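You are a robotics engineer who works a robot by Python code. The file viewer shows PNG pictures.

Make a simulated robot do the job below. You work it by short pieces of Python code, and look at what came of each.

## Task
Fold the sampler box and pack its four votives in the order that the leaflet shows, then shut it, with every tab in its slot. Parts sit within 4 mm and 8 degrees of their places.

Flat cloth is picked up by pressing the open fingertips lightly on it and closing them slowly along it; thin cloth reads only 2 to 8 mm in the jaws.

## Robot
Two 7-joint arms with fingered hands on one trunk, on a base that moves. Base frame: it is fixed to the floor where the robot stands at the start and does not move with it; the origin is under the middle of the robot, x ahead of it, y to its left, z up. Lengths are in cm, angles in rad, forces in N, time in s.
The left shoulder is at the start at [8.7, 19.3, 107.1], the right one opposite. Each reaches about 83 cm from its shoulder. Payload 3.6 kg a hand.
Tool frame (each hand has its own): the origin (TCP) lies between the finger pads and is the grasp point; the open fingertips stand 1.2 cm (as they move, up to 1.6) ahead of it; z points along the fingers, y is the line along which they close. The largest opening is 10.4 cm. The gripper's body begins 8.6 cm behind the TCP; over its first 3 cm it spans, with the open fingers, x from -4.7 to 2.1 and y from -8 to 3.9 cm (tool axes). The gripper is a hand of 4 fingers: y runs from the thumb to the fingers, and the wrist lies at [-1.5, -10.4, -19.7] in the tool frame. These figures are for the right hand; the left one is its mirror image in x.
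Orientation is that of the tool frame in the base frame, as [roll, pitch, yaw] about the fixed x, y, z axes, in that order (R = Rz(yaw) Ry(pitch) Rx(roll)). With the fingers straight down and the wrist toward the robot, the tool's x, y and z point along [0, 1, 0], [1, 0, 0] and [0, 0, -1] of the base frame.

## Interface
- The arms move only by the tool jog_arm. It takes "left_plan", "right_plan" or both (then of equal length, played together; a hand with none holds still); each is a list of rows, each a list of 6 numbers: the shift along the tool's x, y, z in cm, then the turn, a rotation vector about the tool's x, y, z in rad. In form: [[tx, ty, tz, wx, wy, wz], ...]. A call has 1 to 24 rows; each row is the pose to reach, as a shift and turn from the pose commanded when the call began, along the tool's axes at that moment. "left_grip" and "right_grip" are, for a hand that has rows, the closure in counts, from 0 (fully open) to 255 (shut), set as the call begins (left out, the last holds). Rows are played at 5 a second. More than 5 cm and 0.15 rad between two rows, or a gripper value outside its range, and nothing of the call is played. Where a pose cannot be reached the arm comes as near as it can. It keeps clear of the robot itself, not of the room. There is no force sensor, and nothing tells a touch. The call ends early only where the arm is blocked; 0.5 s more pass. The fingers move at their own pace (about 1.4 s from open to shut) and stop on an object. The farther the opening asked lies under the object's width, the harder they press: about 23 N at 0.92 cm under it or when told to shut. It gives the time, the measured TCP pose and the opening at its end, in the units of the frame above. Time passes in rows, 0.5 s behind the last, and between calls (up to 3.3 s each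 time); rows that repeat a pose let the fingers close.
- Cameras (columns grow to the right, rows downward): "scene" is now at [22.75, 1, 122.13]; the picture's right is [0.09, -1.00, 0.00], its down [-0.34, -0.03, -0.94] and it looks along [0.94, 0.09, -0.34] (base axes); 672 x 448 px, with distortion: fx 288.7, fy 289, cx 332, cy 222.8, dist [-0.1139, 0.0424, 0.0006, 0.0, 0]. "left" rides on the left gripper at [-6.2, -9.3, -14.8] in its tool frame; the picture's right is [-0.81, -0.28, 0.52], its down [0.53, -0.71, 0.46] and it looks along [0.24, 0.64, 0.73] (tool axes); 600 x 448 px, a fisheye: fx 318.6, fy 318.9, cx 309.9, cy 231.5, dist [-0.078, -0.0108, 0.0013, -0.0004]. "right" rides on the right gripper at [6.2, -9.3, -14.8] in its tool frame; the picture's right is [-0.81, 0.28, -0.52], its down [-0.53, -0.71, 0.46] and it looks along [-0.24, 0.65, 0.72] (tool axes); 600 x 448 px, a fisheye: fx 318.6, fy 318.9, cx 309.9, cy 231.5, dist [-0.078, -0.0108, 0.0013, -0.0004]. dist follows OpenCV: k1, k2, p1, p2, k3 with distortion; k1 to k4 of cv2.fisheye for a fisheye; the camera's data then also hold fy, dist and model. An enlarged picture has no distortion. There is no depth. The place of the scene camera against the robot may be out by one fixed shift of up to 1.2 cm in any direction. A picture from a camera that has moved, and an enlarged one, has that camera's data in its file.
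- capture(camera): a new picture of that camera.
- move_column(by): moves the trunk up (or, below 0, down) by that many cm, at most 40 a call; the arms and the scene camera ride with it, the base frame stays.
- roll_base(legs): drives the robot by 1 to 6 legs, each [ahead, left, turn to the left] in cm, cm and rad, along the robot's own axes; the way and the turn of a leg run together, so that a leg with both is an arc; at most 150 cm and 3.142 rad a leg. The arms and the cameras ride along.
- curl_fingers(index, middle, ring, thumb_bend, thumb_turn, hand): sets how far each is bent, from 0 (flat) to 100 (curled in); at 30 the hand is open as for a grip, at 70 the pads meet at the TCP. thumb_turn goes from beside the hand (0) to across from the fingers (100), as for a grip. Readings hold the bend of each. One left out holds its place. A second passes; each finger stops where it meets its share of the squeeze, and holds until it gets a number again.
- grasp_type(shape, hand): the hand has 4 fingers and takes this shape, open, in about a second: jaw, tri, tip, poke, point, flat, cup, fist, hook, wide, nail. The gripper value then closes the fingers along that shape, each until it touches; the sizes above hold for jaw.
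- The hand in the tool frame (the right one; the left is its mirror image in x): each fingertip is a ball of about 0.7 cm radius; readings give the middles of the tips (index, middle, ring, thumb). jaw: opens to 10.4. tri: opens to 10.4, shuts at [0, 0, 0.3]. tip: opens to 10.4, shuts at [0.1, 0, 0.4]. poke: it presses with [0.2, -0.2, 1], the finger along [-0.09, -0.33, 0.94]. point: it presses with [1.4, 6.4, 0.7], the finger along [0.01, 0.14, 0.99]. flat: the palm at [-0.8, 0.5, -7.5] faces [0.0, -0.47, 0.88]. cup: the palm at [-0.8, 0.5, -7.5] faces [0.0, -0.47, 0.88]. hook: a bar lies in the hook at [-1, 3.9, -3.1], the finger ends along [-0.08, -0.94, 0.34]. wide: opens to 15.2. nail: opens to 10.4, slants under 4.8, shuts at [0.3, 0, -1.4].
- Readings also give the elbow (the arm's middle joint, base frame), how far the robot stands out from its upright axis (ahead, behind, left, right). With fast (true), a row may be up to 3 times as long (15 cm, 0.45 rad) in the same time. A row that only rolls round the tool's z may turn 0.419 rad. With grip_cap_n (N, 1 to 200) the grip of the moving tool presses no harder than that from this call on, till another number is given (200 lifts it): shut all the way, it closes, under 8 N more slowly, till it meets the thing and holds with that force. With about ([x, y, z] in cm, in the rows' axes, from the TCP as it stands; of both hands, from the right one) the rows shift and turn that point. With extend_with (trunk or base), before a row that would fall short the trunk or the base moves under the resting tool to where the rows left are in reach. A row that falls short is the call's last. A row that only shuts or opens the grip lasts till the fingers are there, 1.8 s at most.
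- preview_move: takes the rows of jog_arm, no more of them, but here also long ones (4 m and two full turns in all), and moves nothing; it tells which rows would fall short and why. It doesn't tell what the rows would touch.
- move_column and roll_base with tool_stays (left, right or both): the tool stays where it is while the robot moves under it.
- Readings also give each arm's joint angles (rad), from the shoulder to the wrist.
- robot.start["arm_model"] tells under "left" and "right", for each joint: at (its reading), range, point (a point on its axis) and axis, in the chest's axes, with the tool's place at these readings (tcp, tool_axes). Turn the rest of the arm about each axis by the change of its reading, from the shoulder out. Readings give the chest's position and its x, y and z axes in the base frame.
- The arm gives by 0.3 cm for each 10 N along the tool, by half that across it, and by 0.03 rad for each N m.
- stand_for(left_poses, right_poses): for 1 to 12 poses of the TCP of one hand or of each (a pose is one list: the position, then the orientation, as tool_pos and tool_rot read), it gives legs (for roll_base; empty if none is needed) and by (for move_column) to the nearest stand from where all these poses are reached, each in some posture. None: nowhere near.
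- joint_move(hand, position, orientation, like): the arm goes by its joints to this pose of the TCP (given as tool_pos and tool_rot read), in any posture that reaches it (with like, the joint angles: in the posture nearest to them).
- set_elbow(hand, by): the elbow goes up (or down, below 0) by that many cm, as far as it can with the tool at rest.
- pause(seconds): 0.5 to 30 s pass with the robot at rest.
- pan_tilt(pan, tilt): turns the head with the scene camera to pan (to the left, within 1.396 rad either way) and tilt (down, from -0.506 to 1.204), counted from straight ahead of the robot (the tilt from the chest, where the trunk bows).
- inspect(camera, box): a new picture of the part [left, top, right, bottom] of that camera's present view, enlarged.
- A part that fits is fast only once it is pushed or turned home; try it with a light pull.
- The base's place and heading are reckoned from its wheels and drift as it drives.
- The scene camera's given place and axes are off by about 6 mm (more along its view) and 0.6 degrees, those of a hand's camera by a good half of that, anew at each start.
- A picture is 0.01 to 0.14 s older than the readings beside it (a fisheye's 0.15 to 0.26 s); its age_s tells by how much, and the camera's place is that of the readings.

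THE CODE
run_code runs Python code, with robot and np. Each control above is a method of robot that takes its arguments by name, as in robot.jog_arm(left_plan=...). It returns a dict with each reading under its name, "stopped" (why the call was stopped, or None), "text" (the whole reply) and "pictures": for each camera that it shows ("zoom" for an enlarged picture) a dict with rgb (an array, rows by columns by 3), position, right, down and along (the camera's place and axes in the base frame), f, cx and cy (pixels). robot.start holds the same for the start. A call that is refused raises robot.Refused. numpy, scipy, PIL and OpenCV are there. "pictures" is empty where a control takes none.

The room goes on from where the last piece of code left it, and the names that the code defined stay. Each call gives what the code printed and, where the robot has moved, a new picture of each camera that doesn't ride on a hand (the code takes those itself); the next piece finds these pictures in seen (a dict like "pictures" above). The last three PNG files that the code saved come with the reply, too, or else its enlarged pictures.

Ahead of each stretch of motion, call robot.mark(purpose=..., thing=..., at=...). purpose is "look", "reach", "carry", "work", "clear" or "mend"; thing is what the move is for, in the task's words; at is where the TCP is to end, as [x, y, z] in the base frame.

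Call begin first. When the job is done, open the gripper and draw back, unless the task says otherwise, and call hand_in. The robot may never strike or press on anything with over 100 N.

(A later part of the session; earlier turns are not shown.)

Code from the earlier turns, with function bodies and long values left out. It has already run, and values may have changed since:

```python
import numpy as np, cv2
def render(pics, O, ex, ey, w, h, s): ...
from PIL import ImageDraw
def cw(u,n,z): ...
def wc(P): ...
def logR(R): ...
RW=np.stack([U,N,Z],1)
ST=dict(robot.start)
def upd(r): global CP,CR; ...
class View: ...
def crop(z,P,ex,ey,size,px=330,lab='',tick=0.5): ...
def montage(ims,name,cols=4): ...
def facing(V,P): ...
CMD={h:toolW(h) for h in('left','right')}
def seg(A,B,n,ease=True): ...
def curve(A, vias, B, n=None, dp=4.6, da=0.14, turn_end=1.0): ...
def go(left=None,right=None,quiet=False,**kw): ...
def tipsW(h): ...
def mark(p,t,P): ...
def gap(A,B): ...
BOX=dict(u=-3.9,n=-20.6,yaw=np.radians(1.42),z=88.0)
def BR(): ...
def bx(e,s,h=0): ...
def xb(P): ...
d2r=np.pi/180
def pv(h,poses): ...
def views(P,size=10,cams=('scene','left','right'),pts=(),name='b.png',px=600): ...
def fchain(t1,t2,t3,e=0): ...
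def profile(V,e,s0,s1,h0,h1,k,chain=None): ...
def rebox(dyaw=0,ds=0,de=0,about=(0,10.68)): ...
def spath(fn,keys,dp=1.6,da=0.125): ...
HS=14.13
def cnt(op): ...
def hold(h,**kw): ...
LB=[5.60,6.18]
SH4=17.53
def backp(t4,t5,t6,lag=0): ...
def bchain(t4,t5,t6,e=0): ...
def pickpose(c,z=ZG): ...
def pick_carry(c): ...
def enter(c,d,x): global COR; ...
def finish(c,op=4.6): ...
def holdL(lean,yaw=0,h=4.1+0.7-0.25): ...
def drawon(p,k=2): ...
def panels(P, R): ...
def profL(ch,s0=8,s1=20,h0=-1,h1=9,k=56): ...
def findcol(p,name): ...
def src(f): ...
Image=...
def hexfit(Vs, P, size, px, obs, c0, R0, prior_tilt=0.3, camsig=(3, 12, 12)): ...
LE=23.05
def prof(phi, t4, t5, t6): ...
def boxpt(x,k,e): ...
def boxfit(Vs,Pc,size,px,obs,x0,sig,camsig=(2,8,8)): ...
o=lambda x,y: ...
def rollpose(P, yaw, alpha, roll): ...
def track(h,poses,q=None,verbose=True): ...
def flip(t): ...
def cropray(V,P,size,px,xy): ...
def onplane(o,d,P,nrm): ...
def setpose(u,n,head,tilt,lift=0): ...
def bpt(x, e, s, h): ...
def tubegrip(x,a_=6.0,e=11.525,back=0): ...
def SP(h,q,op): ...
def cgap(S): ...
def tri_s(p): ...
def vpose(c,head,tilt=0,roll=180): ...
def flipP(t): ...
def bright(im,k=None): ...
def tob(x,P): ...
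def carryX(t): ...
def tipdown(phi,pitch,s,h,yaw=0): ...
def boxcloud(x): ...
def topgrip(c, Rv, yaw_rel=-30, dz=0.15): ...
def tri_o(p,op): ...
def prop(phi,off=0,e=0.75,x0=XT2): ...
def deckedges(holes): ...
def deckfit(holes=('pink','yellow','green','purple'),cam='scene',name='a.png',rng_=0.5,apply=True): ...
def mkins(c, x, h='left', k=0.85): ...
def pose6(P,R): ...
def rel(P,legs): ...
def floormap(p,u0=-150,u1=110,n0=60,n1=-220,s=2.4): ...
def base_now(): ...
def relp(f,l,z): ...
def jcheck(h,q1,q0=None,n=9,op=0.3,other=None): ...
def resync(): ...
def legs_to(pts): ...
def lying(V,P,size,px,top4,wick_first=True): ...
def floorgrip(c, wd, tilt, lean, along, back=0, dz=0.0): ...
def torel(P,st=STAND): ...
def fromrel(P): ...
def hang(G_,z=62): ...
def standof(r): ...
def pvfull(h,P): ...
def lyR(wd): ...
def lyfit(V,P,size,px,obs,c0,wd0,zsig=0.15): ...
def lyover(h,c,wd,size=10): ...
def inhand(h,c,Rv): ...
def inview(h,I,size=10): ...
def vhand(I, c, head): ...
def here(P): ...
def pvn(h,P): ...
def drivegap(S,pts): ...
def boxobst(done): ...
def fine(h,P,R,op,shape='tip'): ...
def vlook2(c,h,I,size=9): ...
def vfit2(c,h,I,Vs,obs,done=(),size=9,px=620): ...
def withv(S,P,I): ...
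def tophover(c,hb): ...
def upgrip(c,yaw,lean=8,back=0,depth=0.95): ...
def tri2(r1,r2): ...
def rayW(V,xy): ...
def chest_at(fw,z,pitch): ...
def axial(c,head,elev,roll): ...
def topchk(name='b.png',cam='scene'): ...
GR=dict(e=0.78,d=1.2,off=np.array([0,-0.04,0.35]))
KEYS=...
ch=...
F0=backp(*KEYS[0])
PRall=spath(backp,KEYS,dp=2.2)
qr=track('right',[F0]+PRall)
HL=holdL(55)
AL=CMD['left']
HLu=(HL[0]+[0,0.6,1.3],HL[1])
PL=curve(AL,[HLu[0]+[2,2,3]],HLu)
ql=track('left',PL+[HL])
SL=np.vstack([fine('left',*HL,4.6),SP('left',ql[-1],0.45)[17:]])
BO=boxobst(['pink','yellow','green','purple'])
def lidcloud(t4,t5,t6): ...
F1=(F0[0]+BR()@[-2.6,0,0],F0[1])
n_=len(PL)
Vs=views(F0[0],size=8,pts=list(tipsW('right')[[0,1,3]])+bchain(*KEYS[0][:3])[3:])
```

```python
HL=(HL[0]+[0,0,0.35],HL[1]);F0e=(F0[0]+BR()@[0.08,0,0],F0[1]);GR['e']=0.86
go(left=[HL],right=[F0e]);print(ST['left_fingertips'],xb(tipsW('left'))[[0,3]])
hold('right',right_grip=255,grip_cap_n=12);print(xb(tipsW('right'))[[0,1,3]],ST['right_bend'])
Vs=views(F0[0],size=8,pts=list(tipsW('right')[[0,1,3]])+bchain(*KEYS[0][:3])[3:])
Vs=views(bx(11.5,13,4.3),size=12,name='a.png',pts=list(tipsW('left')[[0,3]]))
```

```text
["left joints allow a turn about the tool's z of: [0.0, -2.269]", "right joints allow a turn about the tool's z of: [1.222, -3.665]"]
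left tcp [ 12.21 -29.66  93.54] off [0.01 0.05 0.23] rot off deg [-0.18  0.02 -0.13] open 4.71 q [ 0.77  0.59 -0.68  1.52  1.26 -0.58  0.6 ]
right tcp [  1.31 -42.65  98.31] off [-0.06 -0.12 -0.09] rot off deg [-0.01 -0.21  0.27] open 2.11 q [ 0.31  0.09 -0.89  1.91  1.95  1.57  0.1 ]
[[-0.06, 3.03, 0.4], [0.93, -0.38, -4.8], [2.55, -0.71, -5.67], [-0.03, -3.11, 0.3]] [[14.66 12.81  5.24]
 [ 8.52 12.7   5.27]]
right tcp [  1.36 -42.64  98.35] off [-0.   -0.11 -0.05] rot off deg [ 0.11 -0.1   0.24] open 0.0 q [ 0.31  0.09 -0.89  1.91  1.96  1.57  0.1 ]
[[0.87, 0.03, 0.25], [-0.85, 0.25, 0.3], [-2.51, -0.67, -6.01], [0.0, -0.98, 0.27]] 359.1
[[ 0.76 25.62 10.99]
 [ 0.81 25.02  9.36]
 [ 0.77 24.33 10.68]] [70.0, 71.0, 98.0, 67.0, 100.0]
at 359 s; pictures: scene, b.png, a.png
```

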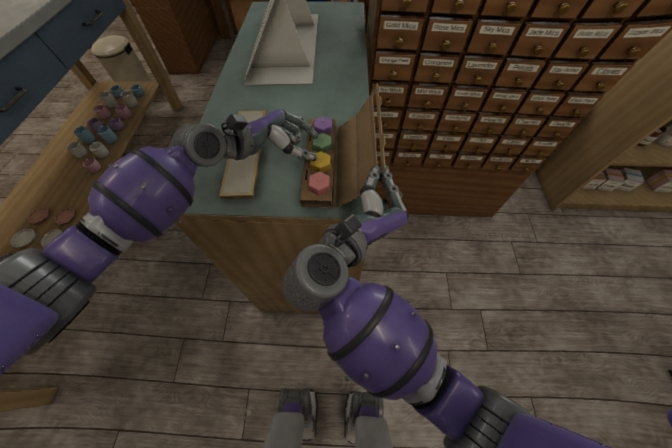

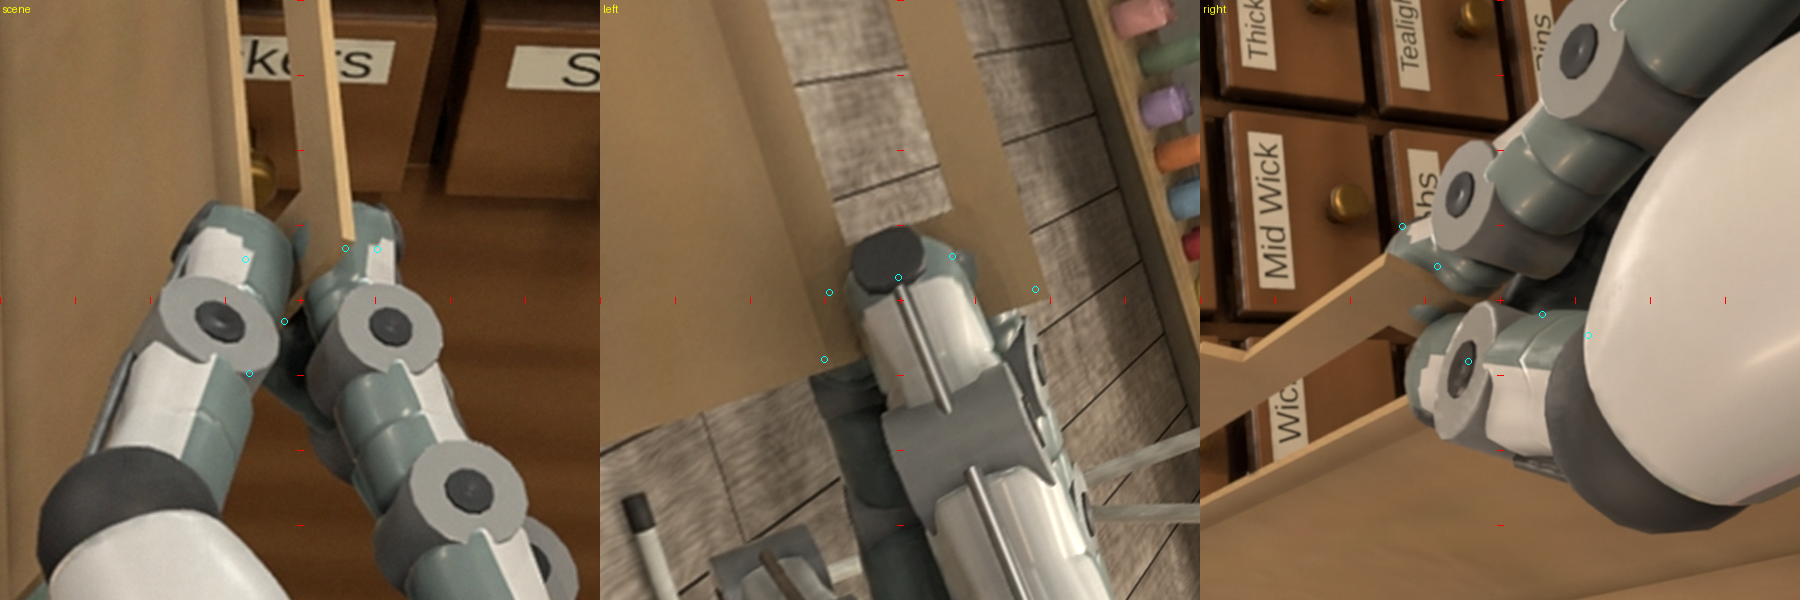

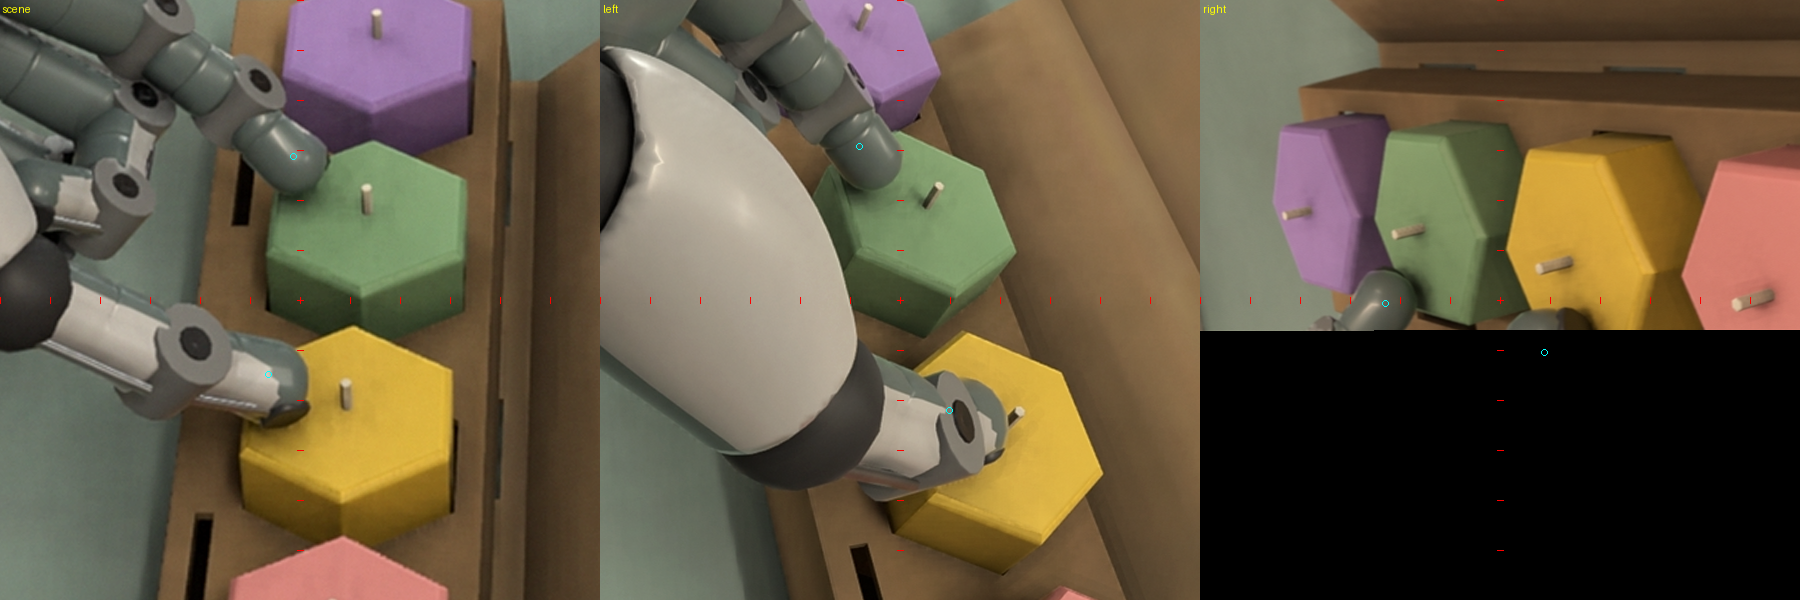

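```python
GR['off']=np.array([0,-0.42,0.28]);GR['e']=0.79
def blend(path,n=4):
    A_=CMD['right'];return path
def lidstate():
    t=np.array(ST['right_fingertips']);print('tips',t[[0,1,3]].tolist(),'lag by tips',round(np.degrees(np.arctan2(t[0,1]-t[1,1],t[0,0]-t[1,0])),1),'box',xb(tipsW('right'))[[0,1,3]].round(2).tolist(),'left',ST['left_fingertips'][0],ST['left_fingertips'][3])
def lidlook(k,s0=9,s1=27,h0=-1.5,h1=14,px=34):
    Vs=[View(c) for c in('scene','left','right')];ch=bchain(*k[:3])+fchain(90,90,90)
    montage([profile(V,e,s0,s1,h0,h1,px,ch) for e in(0,LE) for V in Vs],'a.png',3);return Vs
K0=(45,19.5,3,-3);print(backp(*K0)[0]-CMD['right'][0],np.degrees(logR(backp(*K0)[1]@CMD['right'][1].T)))
K1=(53,26,21,0)
path=seg(CMD['right'],backp(48,22,10,-2),2)+seg(backp(48,22,10,-2),backp(*K1),4)
mark('work','fold the lid of the sampler box over',backp(90,90,90)[0])
go(right=path);lidstate();Vs=lidlook(K1)
```

```text
[-0.    0.09  0.11] [-2.   -0.04  0.  ]
["right joints allow a turn about the tool's z of: [1.047, -2.967]"]
right tcp [  1.12 -39.85  99.93] off [-0.18 -0.11  0.09] rot off deg [ 0.22 -0.18  0.04] open 0.0 q [ 0.42  0.09 -1.05  1.67  1.63  1.68 -0.24]
tips [[0.89, 0.03, 0.45], [-1.03, 0.14, 0.32], [0.08, -1.12, 0.27]] lag by tips -3.3 box [[0.77, 22.27, 12.69], [0.65, 22.71, 10.82], [0.59, 21.28, 11.7]] left [-0.01, 3.05, 0.39] [0.06, -3.27, 0.28]
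at 361 s; pictures: scene, a.png
```

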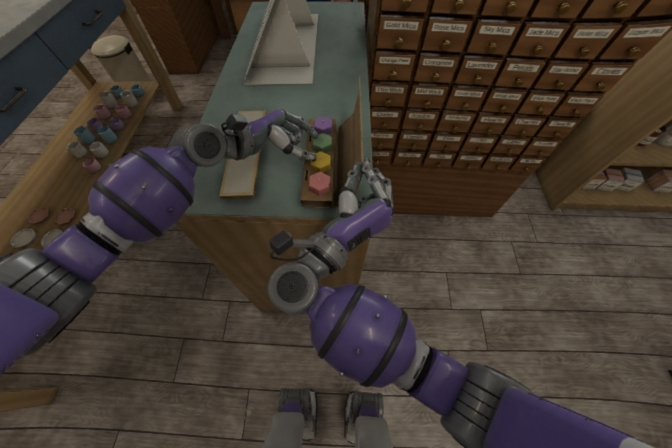

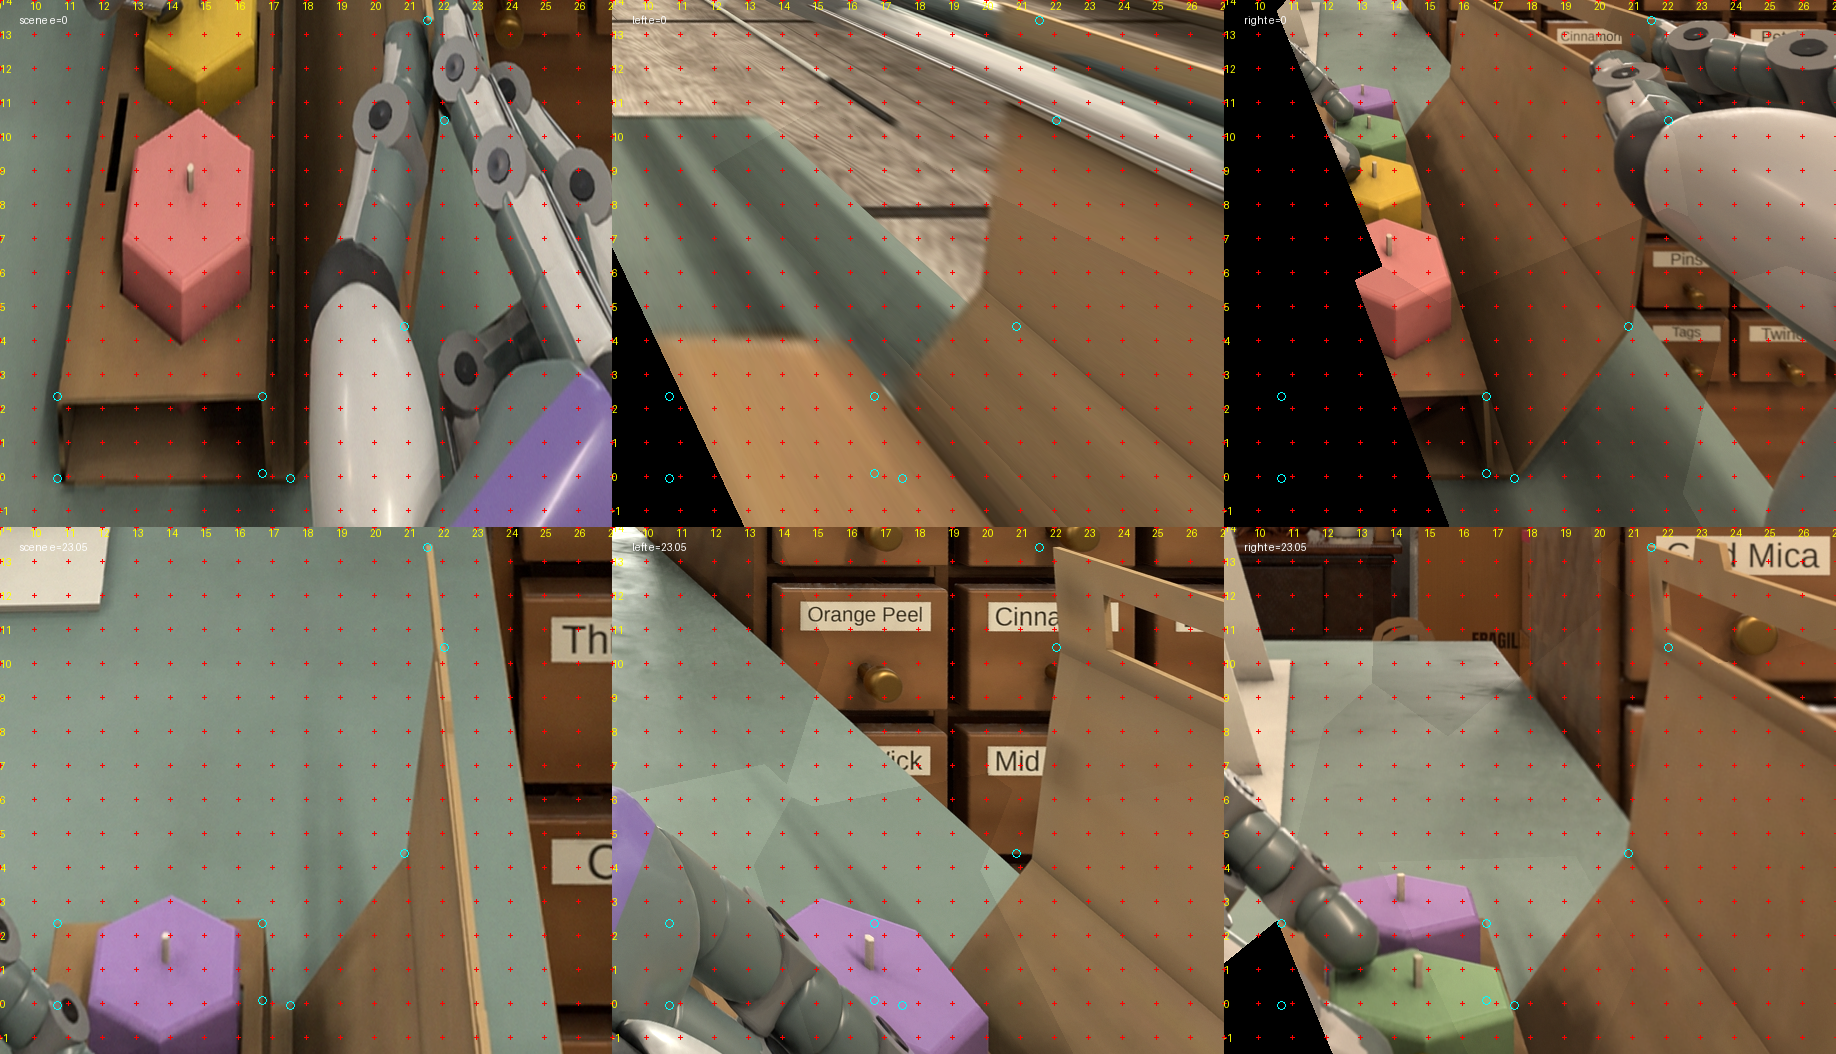

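```python
K2=(63,42,42,5)
path=spath(backp,[K1,(58.5,32,32,3),K2],dp=1.2,da=0.11)
go(right=path);lidstate()
def lidlook2(k,s0=9,s1=23,h0=-1.5,h1=14,px=40):
    Vs=[View(c) for c in('scene','left','right')];ch=bchain(*k[:3])+fchain(90,90,90);P=cw(*CMD['right'][0]);sz=int((h1-h0)*px)
    ims=[profile(Vs[0],0,s0,s1,h0,h1,px,ch),profile(Vs[0],LE,s0,s1,h0,h1,px,ch),profile(Vs[1],LE,s0,s1,h0,h1,px,ch)];montage(ims,'a.png',3)
    ims=[]
    for V in Vs:
        im=crop([V.zoom(P,max(56 if V.cam=='scene' else 45,3.5/np.linalg.norm(P-V.p['position'])*V.raw['f']*1.3))],P,*facing(V,P),7,560,V.cam,1);ims.append(im)
    montage(ims,'b.png',3);return Vs
Vs=lidlook2(K2)
```

```text
["right joints allow a turn about the tool's z of: [1.222, -2.094]"]
right tcp [  1.16 -35.16  99.95] off [-0.05 -0.05 -0.08] rot off deg [-0.04  0.06 -0.13] open 0.0 q [ 0.53  0.16 -1.23  1.46  1.31  1.6  -0.81]
tips [[1.03, 0.43, 0.52], [-0.87, 0.11, 0.35], [0.16, -0.87, 0.37]] lag by tips 9.6 box [[0.98, 17.0, 12.69], [0.81, 18.53, 11.52], [0.83, 17.16, 11.14]] left [-0.01, 3.05, 0.39] [-0.1, -3.08, 0.36]
at 363 s; pictures: scene, a.png, b.png
```

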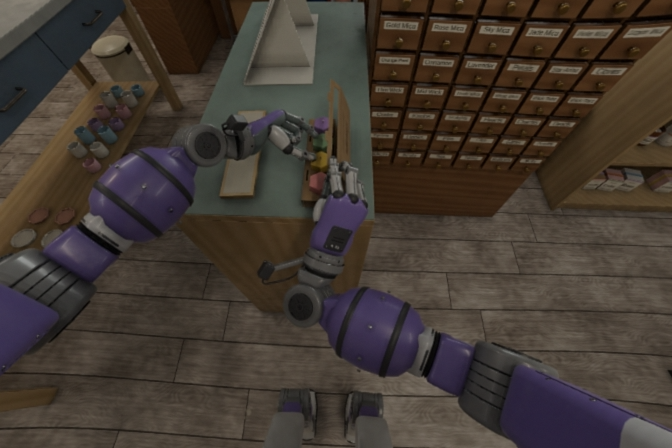

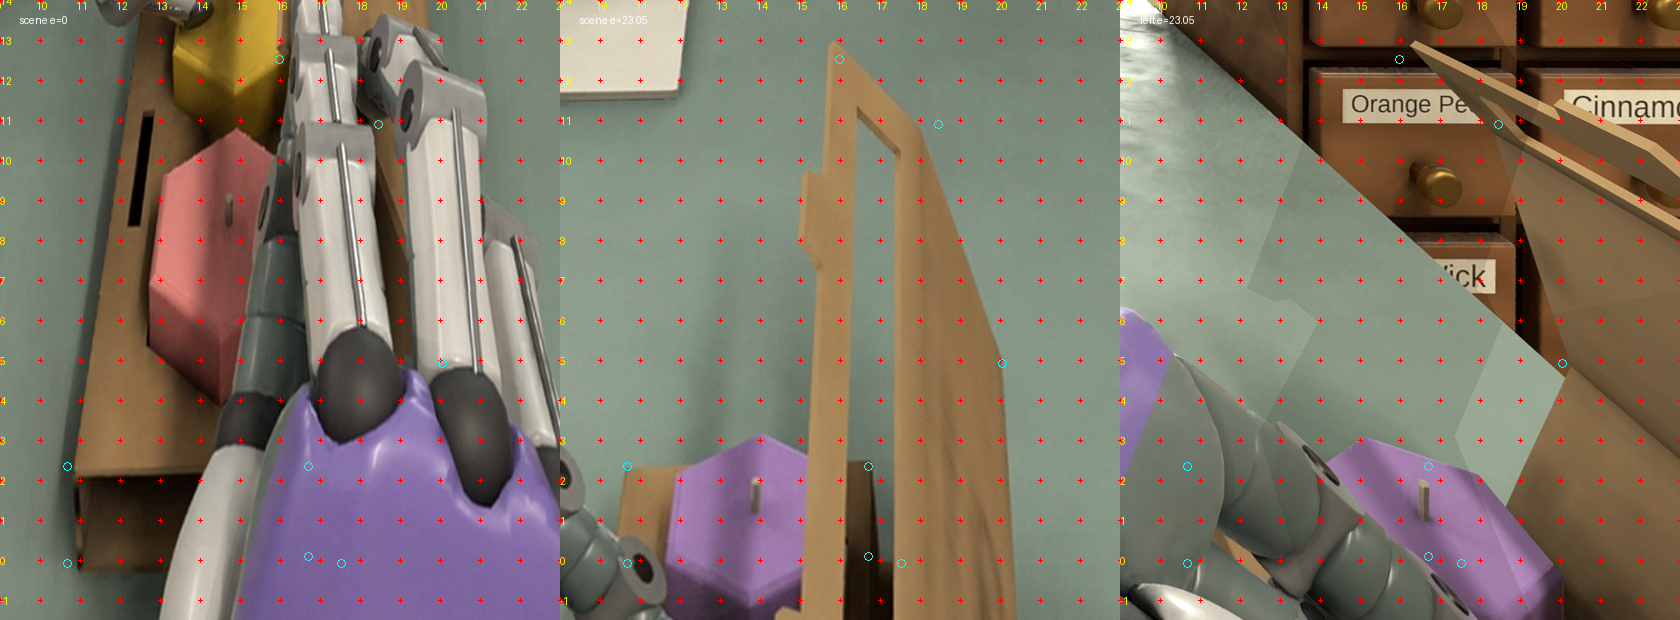

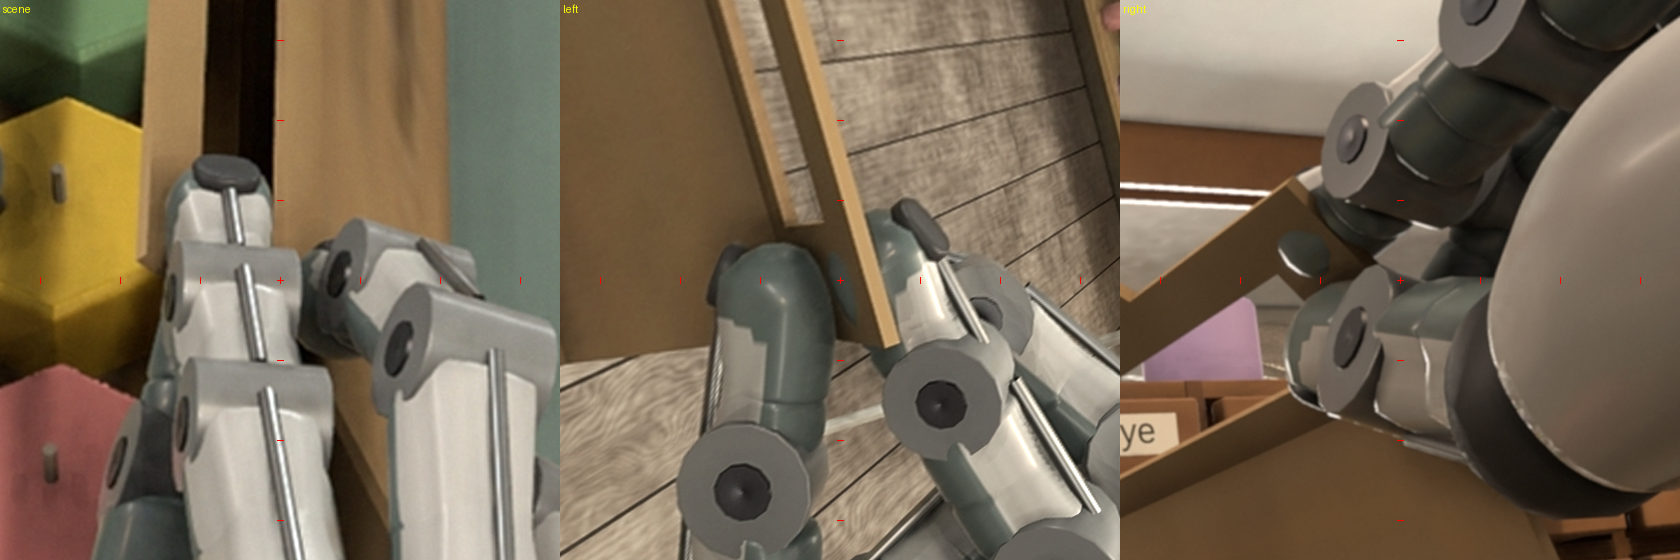

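```python
print(xb(CMD['right'][0]+CMD['right'][1]@GR['off']))
rebox(0.7,0.2,-0.05);GR['off']=np.array([0.05,-0.3,0.38]);GR['e']=xb(CMD['right'][0]+CMD['right'][1]@GR['off'])[0];print(GR)
K2=(63.5,46,25,17);print(backp(*K2)[0]-CMD['right'][0],np.degrees(logR(backp(*K2)[1]@CMD['right'][1].T)))
K3=(67,49,42,23)
HL=(HL[0]+[0,0,-0.1],HL[1])
path=seg(CMD['right'],backp(*K3),6)
go(right=path,left=[HL]);lidstate();Vs=lidlook2(K3)
```

```text
[ 0.79 17.47 11.54]
{'e': np.float64(0.8593143838264842), 'd': 1.2, 'off': array([ 0.05, -0.3 ,  0.38])}
[-0.    0.16 -0.05] [0.5  0.01 0.7 ]
["left joints allow a turn about the tool's z of: [0.0, -2.269]", "right joints allow a turn about the tool's z of: [1.745, -1.571]"]
left tcp [ 12.2  -29.67  93.51] off [-0.01  0.03  0.3 ] rot off deg [-0.18  0.02 -0.13] open 4.62 q [ 0.77  0.59 -0.68  1.51  1.26 -0.58  0.59]
right tcp [  1.   -33.63  99.41] off [-0.16 -0.04 -0.1 ] rot off deg [ 0.03 -0.1   0.29] open 0.0 q [ 0.57  0.29 -1.3   1.51  1.21  1.41 -1.15]
tips [[1.03, 0.43, 0.52], [-0.76, 0.2, 0.34], [0.08, -0.87, 0.21]] lag by tips 7.3 box [[0.83, 14.94, 11.7], [0.66, 16.73, 11.5], [0.53, 15.91, 10.42]] left [-0.01, 3.05, 0.39] [-0.1, -3.08, 0.36]
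at 365 s; pictures: scene, a.png, b.png
```

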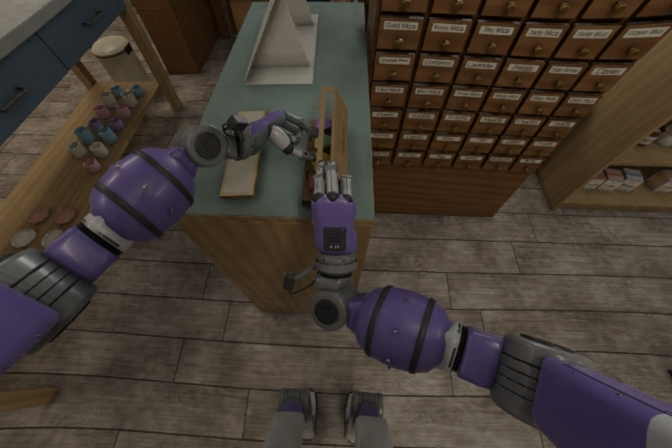

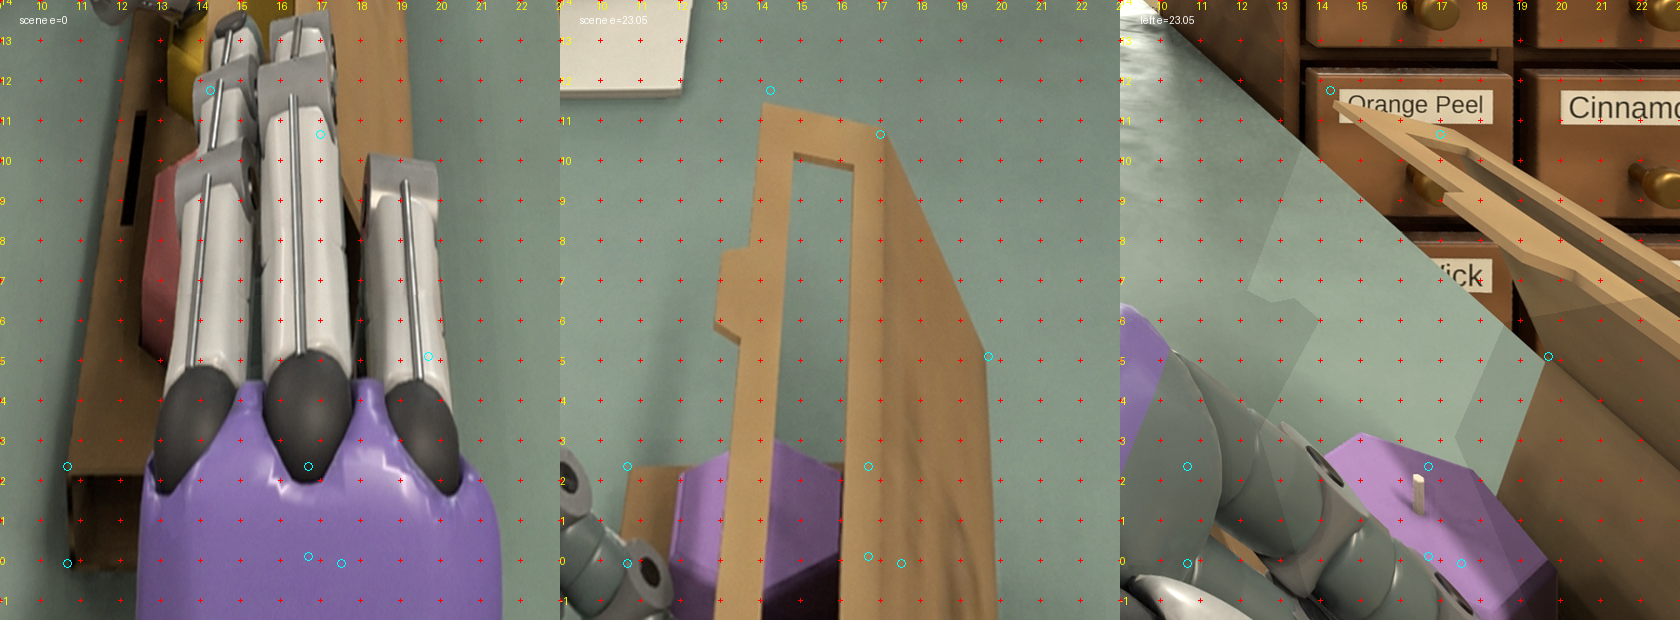

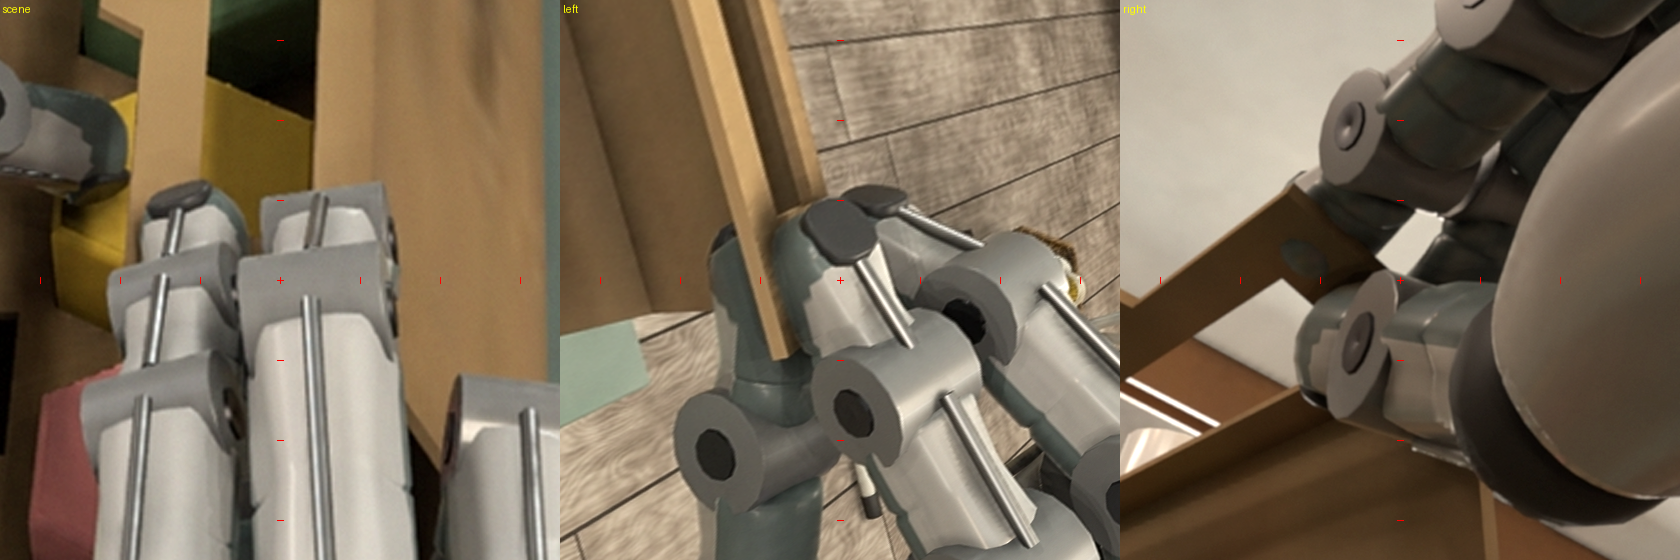

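```python
Vs=lidlook2((68,47,52));lidstate()
im=Image.fromarray(Vs[0].raw['rgb']).resize((1344,896));im.save('c.png')
print(LB,SH4,LE)
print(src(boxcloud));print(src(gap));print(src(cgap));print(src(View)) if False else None
```

```text
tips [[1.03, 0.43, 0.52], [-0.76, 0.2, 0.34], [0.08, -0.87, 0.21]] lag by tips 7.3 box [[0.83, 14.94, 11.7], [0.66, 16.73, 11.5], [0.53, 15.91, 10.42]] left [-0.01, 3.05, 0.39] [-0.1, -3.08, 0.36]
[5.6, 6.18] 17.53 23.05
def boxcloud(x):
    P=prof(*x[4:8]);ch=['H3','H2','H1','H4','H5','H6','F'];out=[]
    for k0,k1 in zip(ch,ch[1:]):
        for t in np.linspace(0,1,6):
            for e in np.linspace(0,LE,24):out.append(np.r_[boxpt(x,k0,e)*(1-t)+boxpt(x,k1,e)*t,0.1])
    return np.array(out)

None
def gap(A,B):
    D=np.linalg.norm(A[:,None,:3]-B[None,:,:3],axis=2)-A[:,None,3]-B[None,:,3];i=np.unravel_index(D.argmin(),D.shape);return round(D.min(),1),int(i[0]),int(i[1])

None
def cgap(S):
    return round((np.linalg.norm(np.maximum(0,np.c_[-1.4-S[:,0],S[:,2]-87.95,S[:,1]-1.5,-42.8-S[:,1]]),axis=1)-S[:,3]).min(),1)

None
at 365 s; pictures: a.png, b.png, c.png
```

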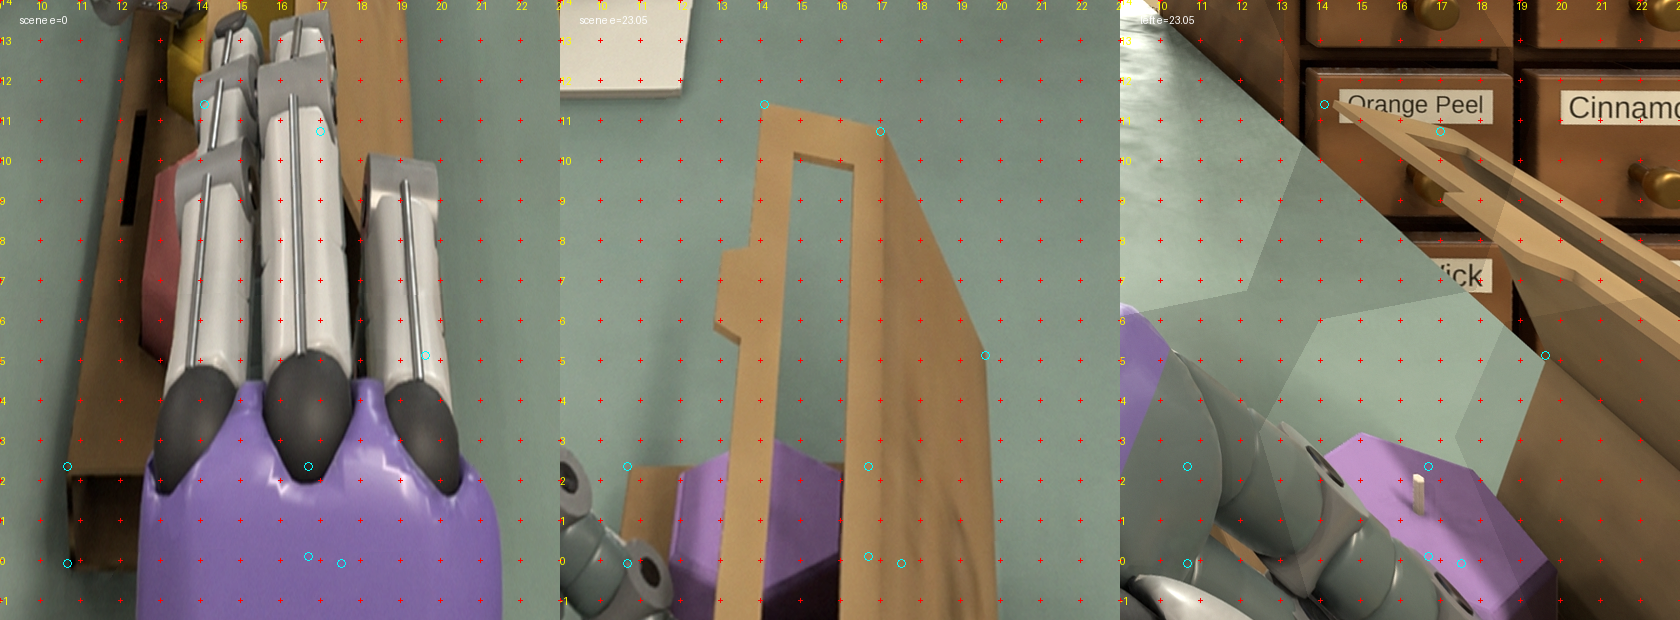

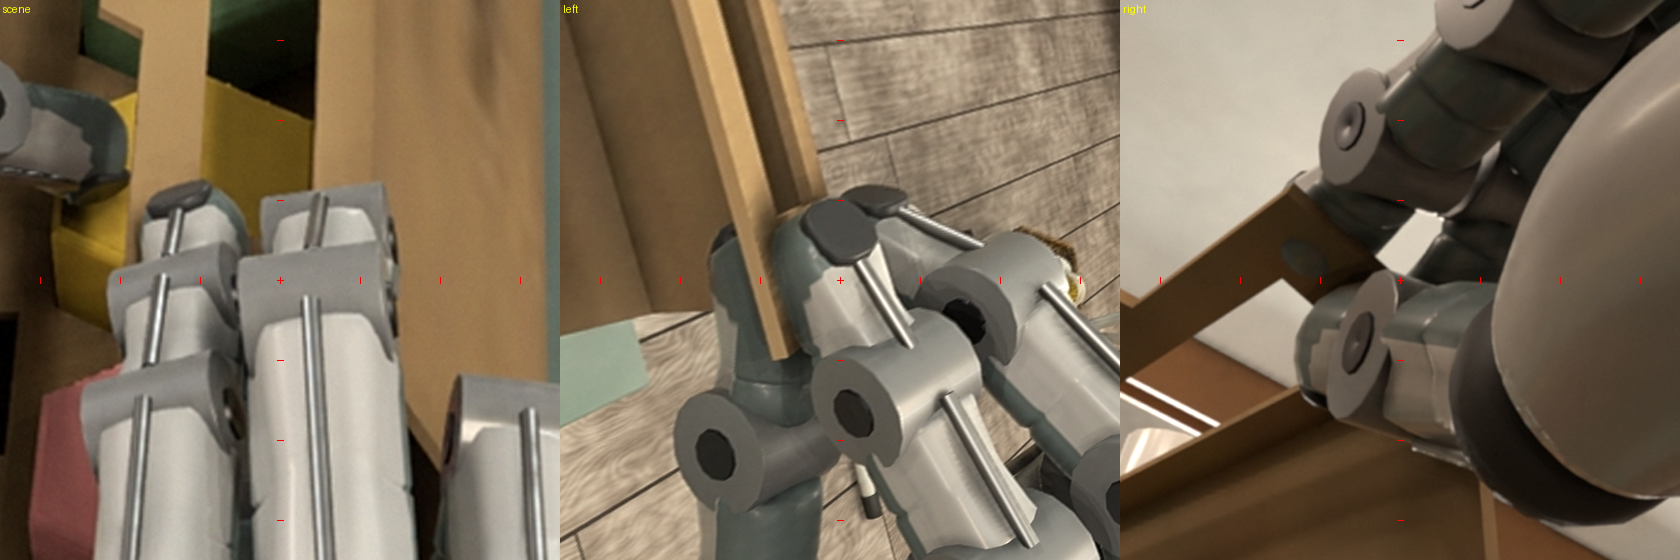

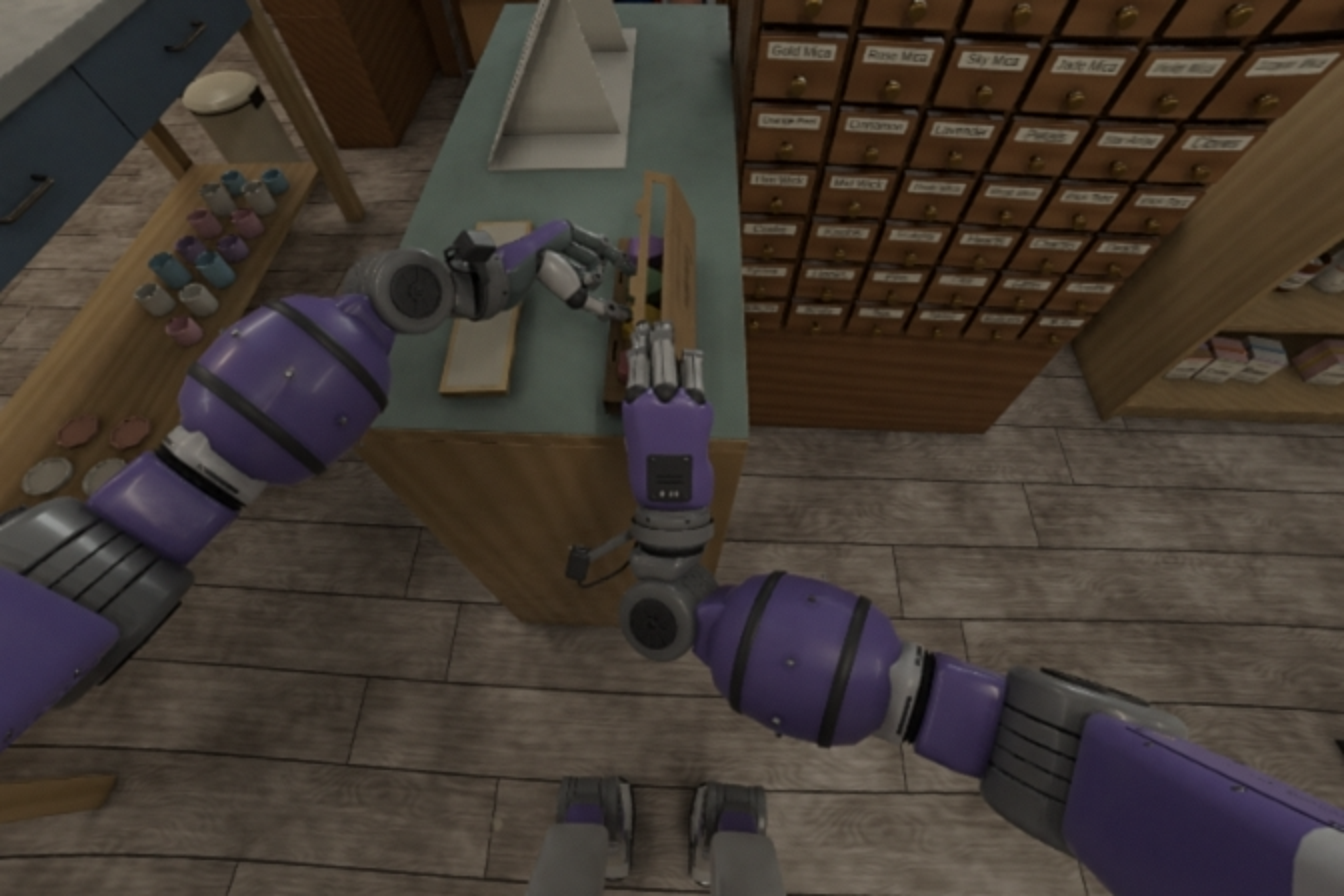

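```python
def tip_of(t4,t5,t6,L=3.57):
    s,h,c=SH4,-0.075,0
    for L_,t in zip(LB+[L],(t4,t5,t6)):
        c+=t*d2r;s+=L_*np.cos(c);h+=L_*np.sin(c)
    return round(s,2),round(h,2)
K4=[(68,47,52,14),(69,48.5,77,14),(70,50,102,14)]
K5=[(70,50,102,14),(76,60,99,12),(81,70,96,10),(85,80,93,10),(88,87,91,10),(90,90,90,10)]
P4=spath(backp,K4,1.2,0.09);P5=spath(backp,K5,1.0,0.07)
qs=track('right',P4);qs5=track('right',P5,qs[-1])
Lf=fine('left',*HL,4.6,'tip')
for k in K4+K5[1:]:
    P,R=backp(*k);F=fine('right',P,R,0.2,'tri')
    print(k,tip_of(*k[:3]),'gap to left',gap(F,Lf),'counter',cgap(F),'lid-left',gap(lidcloud(*k[:3]),Lf)[0])
for q in (qs+qs5)[::2]:print(np.round(q,2))
print(pvn('right',P4+P5))
```

```text
max err 0.0 min margin 0.66 max step 0.18 end q [ 0.23  0.35 -0.79  1.81  0.75  0.45 -1.65]
max err 0.0 min margin 0.56 max step 0.11 end q [ 0.18  0.18 -0.72  1.84 -0.34 -0.19 -1.3 ]
(68, 47, 52, 14) (np.float64(13.54), np.float64(11.52)) gap to left (np.float64(8.0), 15, 4) counter 7.0 lid-left 5.0
(69, 48.5, 77, 14) (np.float64(13.23), np.float64(9.74)) gap to left (np.float64(7.0), 15, 4) counter 7.0 lid-left 3.8
(70, 50, 102, 14) (np.float64(13.7), np.float64(8.15)) gap to left (np.float64(6.6), 15, 3) counter 7.6 lid-left 2.8
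(76, 60, 99, 12) (np.float64(12.39), np.float64(6.73)) gap to left (np.float64(5.4), 15, 4) counter 7.1 lid-left 0.9
(81, 70, 96, 10) (np.float64(11.61), np.float64(5.17)) gap to left (np.float64(5.0), 15, 4) counter 6.2 lid-left -0.7
(85, 80, 93, 10) (np.float64(11.31), np.float64(3.61)) gap to left (np.float64(4.7), 21, 4) counter 4.1 lid-left -0.7
(88, 87, 91, 10) (np.float64(11.32), np.float64(2.5)) gap to left (np.float64(4.9), 21, 4) counter 2.6 lid-left -0.6
(90, 90, 90, 10) (np.float64(11.35), np.float64(1.96)) gap to left (np.float64(5.1), 21, 4) counter 1.9 lid-left -0.4
[ 0.44  0.26 -1.12  1.53  1.05  1.23 -1.15]
[ 0.37  0.27 -1.02  1.57  0.93  1.06 -1.22]
[ 0.35  0.31 -0.98  1.62  0.88  0.93 -1.33]
[ 0.32  0.34 -0.94  1.68  0.86  0.79 -1.45]
[ 0.29  0.36 -0.88  1.74  0.82  0.64 -1.56]
[ 0.23  0.35 -0.79  1.81  0.75  0.45 -1.65]
[ 0.19  0.29 -0.73  1.82  0.62  0.32 -1.67]
[ 0.16  0.23 -0.68  1.82  0.46  0.21 -1.65]
[ 0.14  0.19 -0.66  1.82  0.29  0.11 -1.6 ]
[ 0.13  0.17 -0.65  1.83  0.09  0.01 -1.53]
[ 0.14  0.16 -0.67  1.84 -0.13 -0.09 -1.43]
[ 0.18  0.18 -0.72  1.84 -0.34 -0.19 -1.3 ]
every row is in reach
at 365 s; pictures: scene
```

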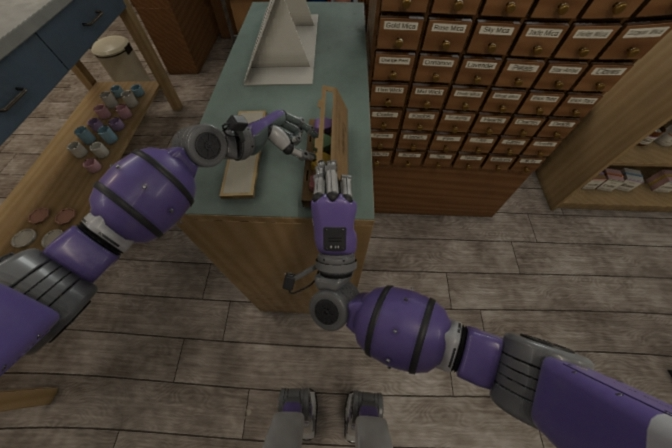

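```python
mark('work','lid: fold the window flap down',P4[-1][0])
r=go(right=P4);print(ST['right_joint angles'],ST['right_opening'] if 'right_opening' in ST else '');lidstate()
Vs=lidlook2((70,50,102))
```

```text
["right joints allow a turn about the tool's z of: [2.618, -0.524]"]
right tcp [  1.   -32.96  98.11] off [-0.14 -0.08  0.04] rot off deg [ 0.31 -0.18 -0.01] open 0.0 q [ 0.61  0.55 -1.32  1.8   1.35  0.83 -2.  ]
[0.614, 0.546, -1.316, 1.803, 1.346, 0.834, -1.997] 0.0
tips [[0.75, 0.51, 0.52], [-0.8, 0.32, 0.41], [0.04, -0.85, 0.17]] lag by tips 7.0 box [[0.86, 14.47, 9.66], [0.74, 15.5, 10.83], [0.51, 15.99, 9.48]] left [-0.01, 3.05, 0.39] [-0.02, -3.18, 0.3]
at 367 s; pictures: scene, a.png, b.png
```

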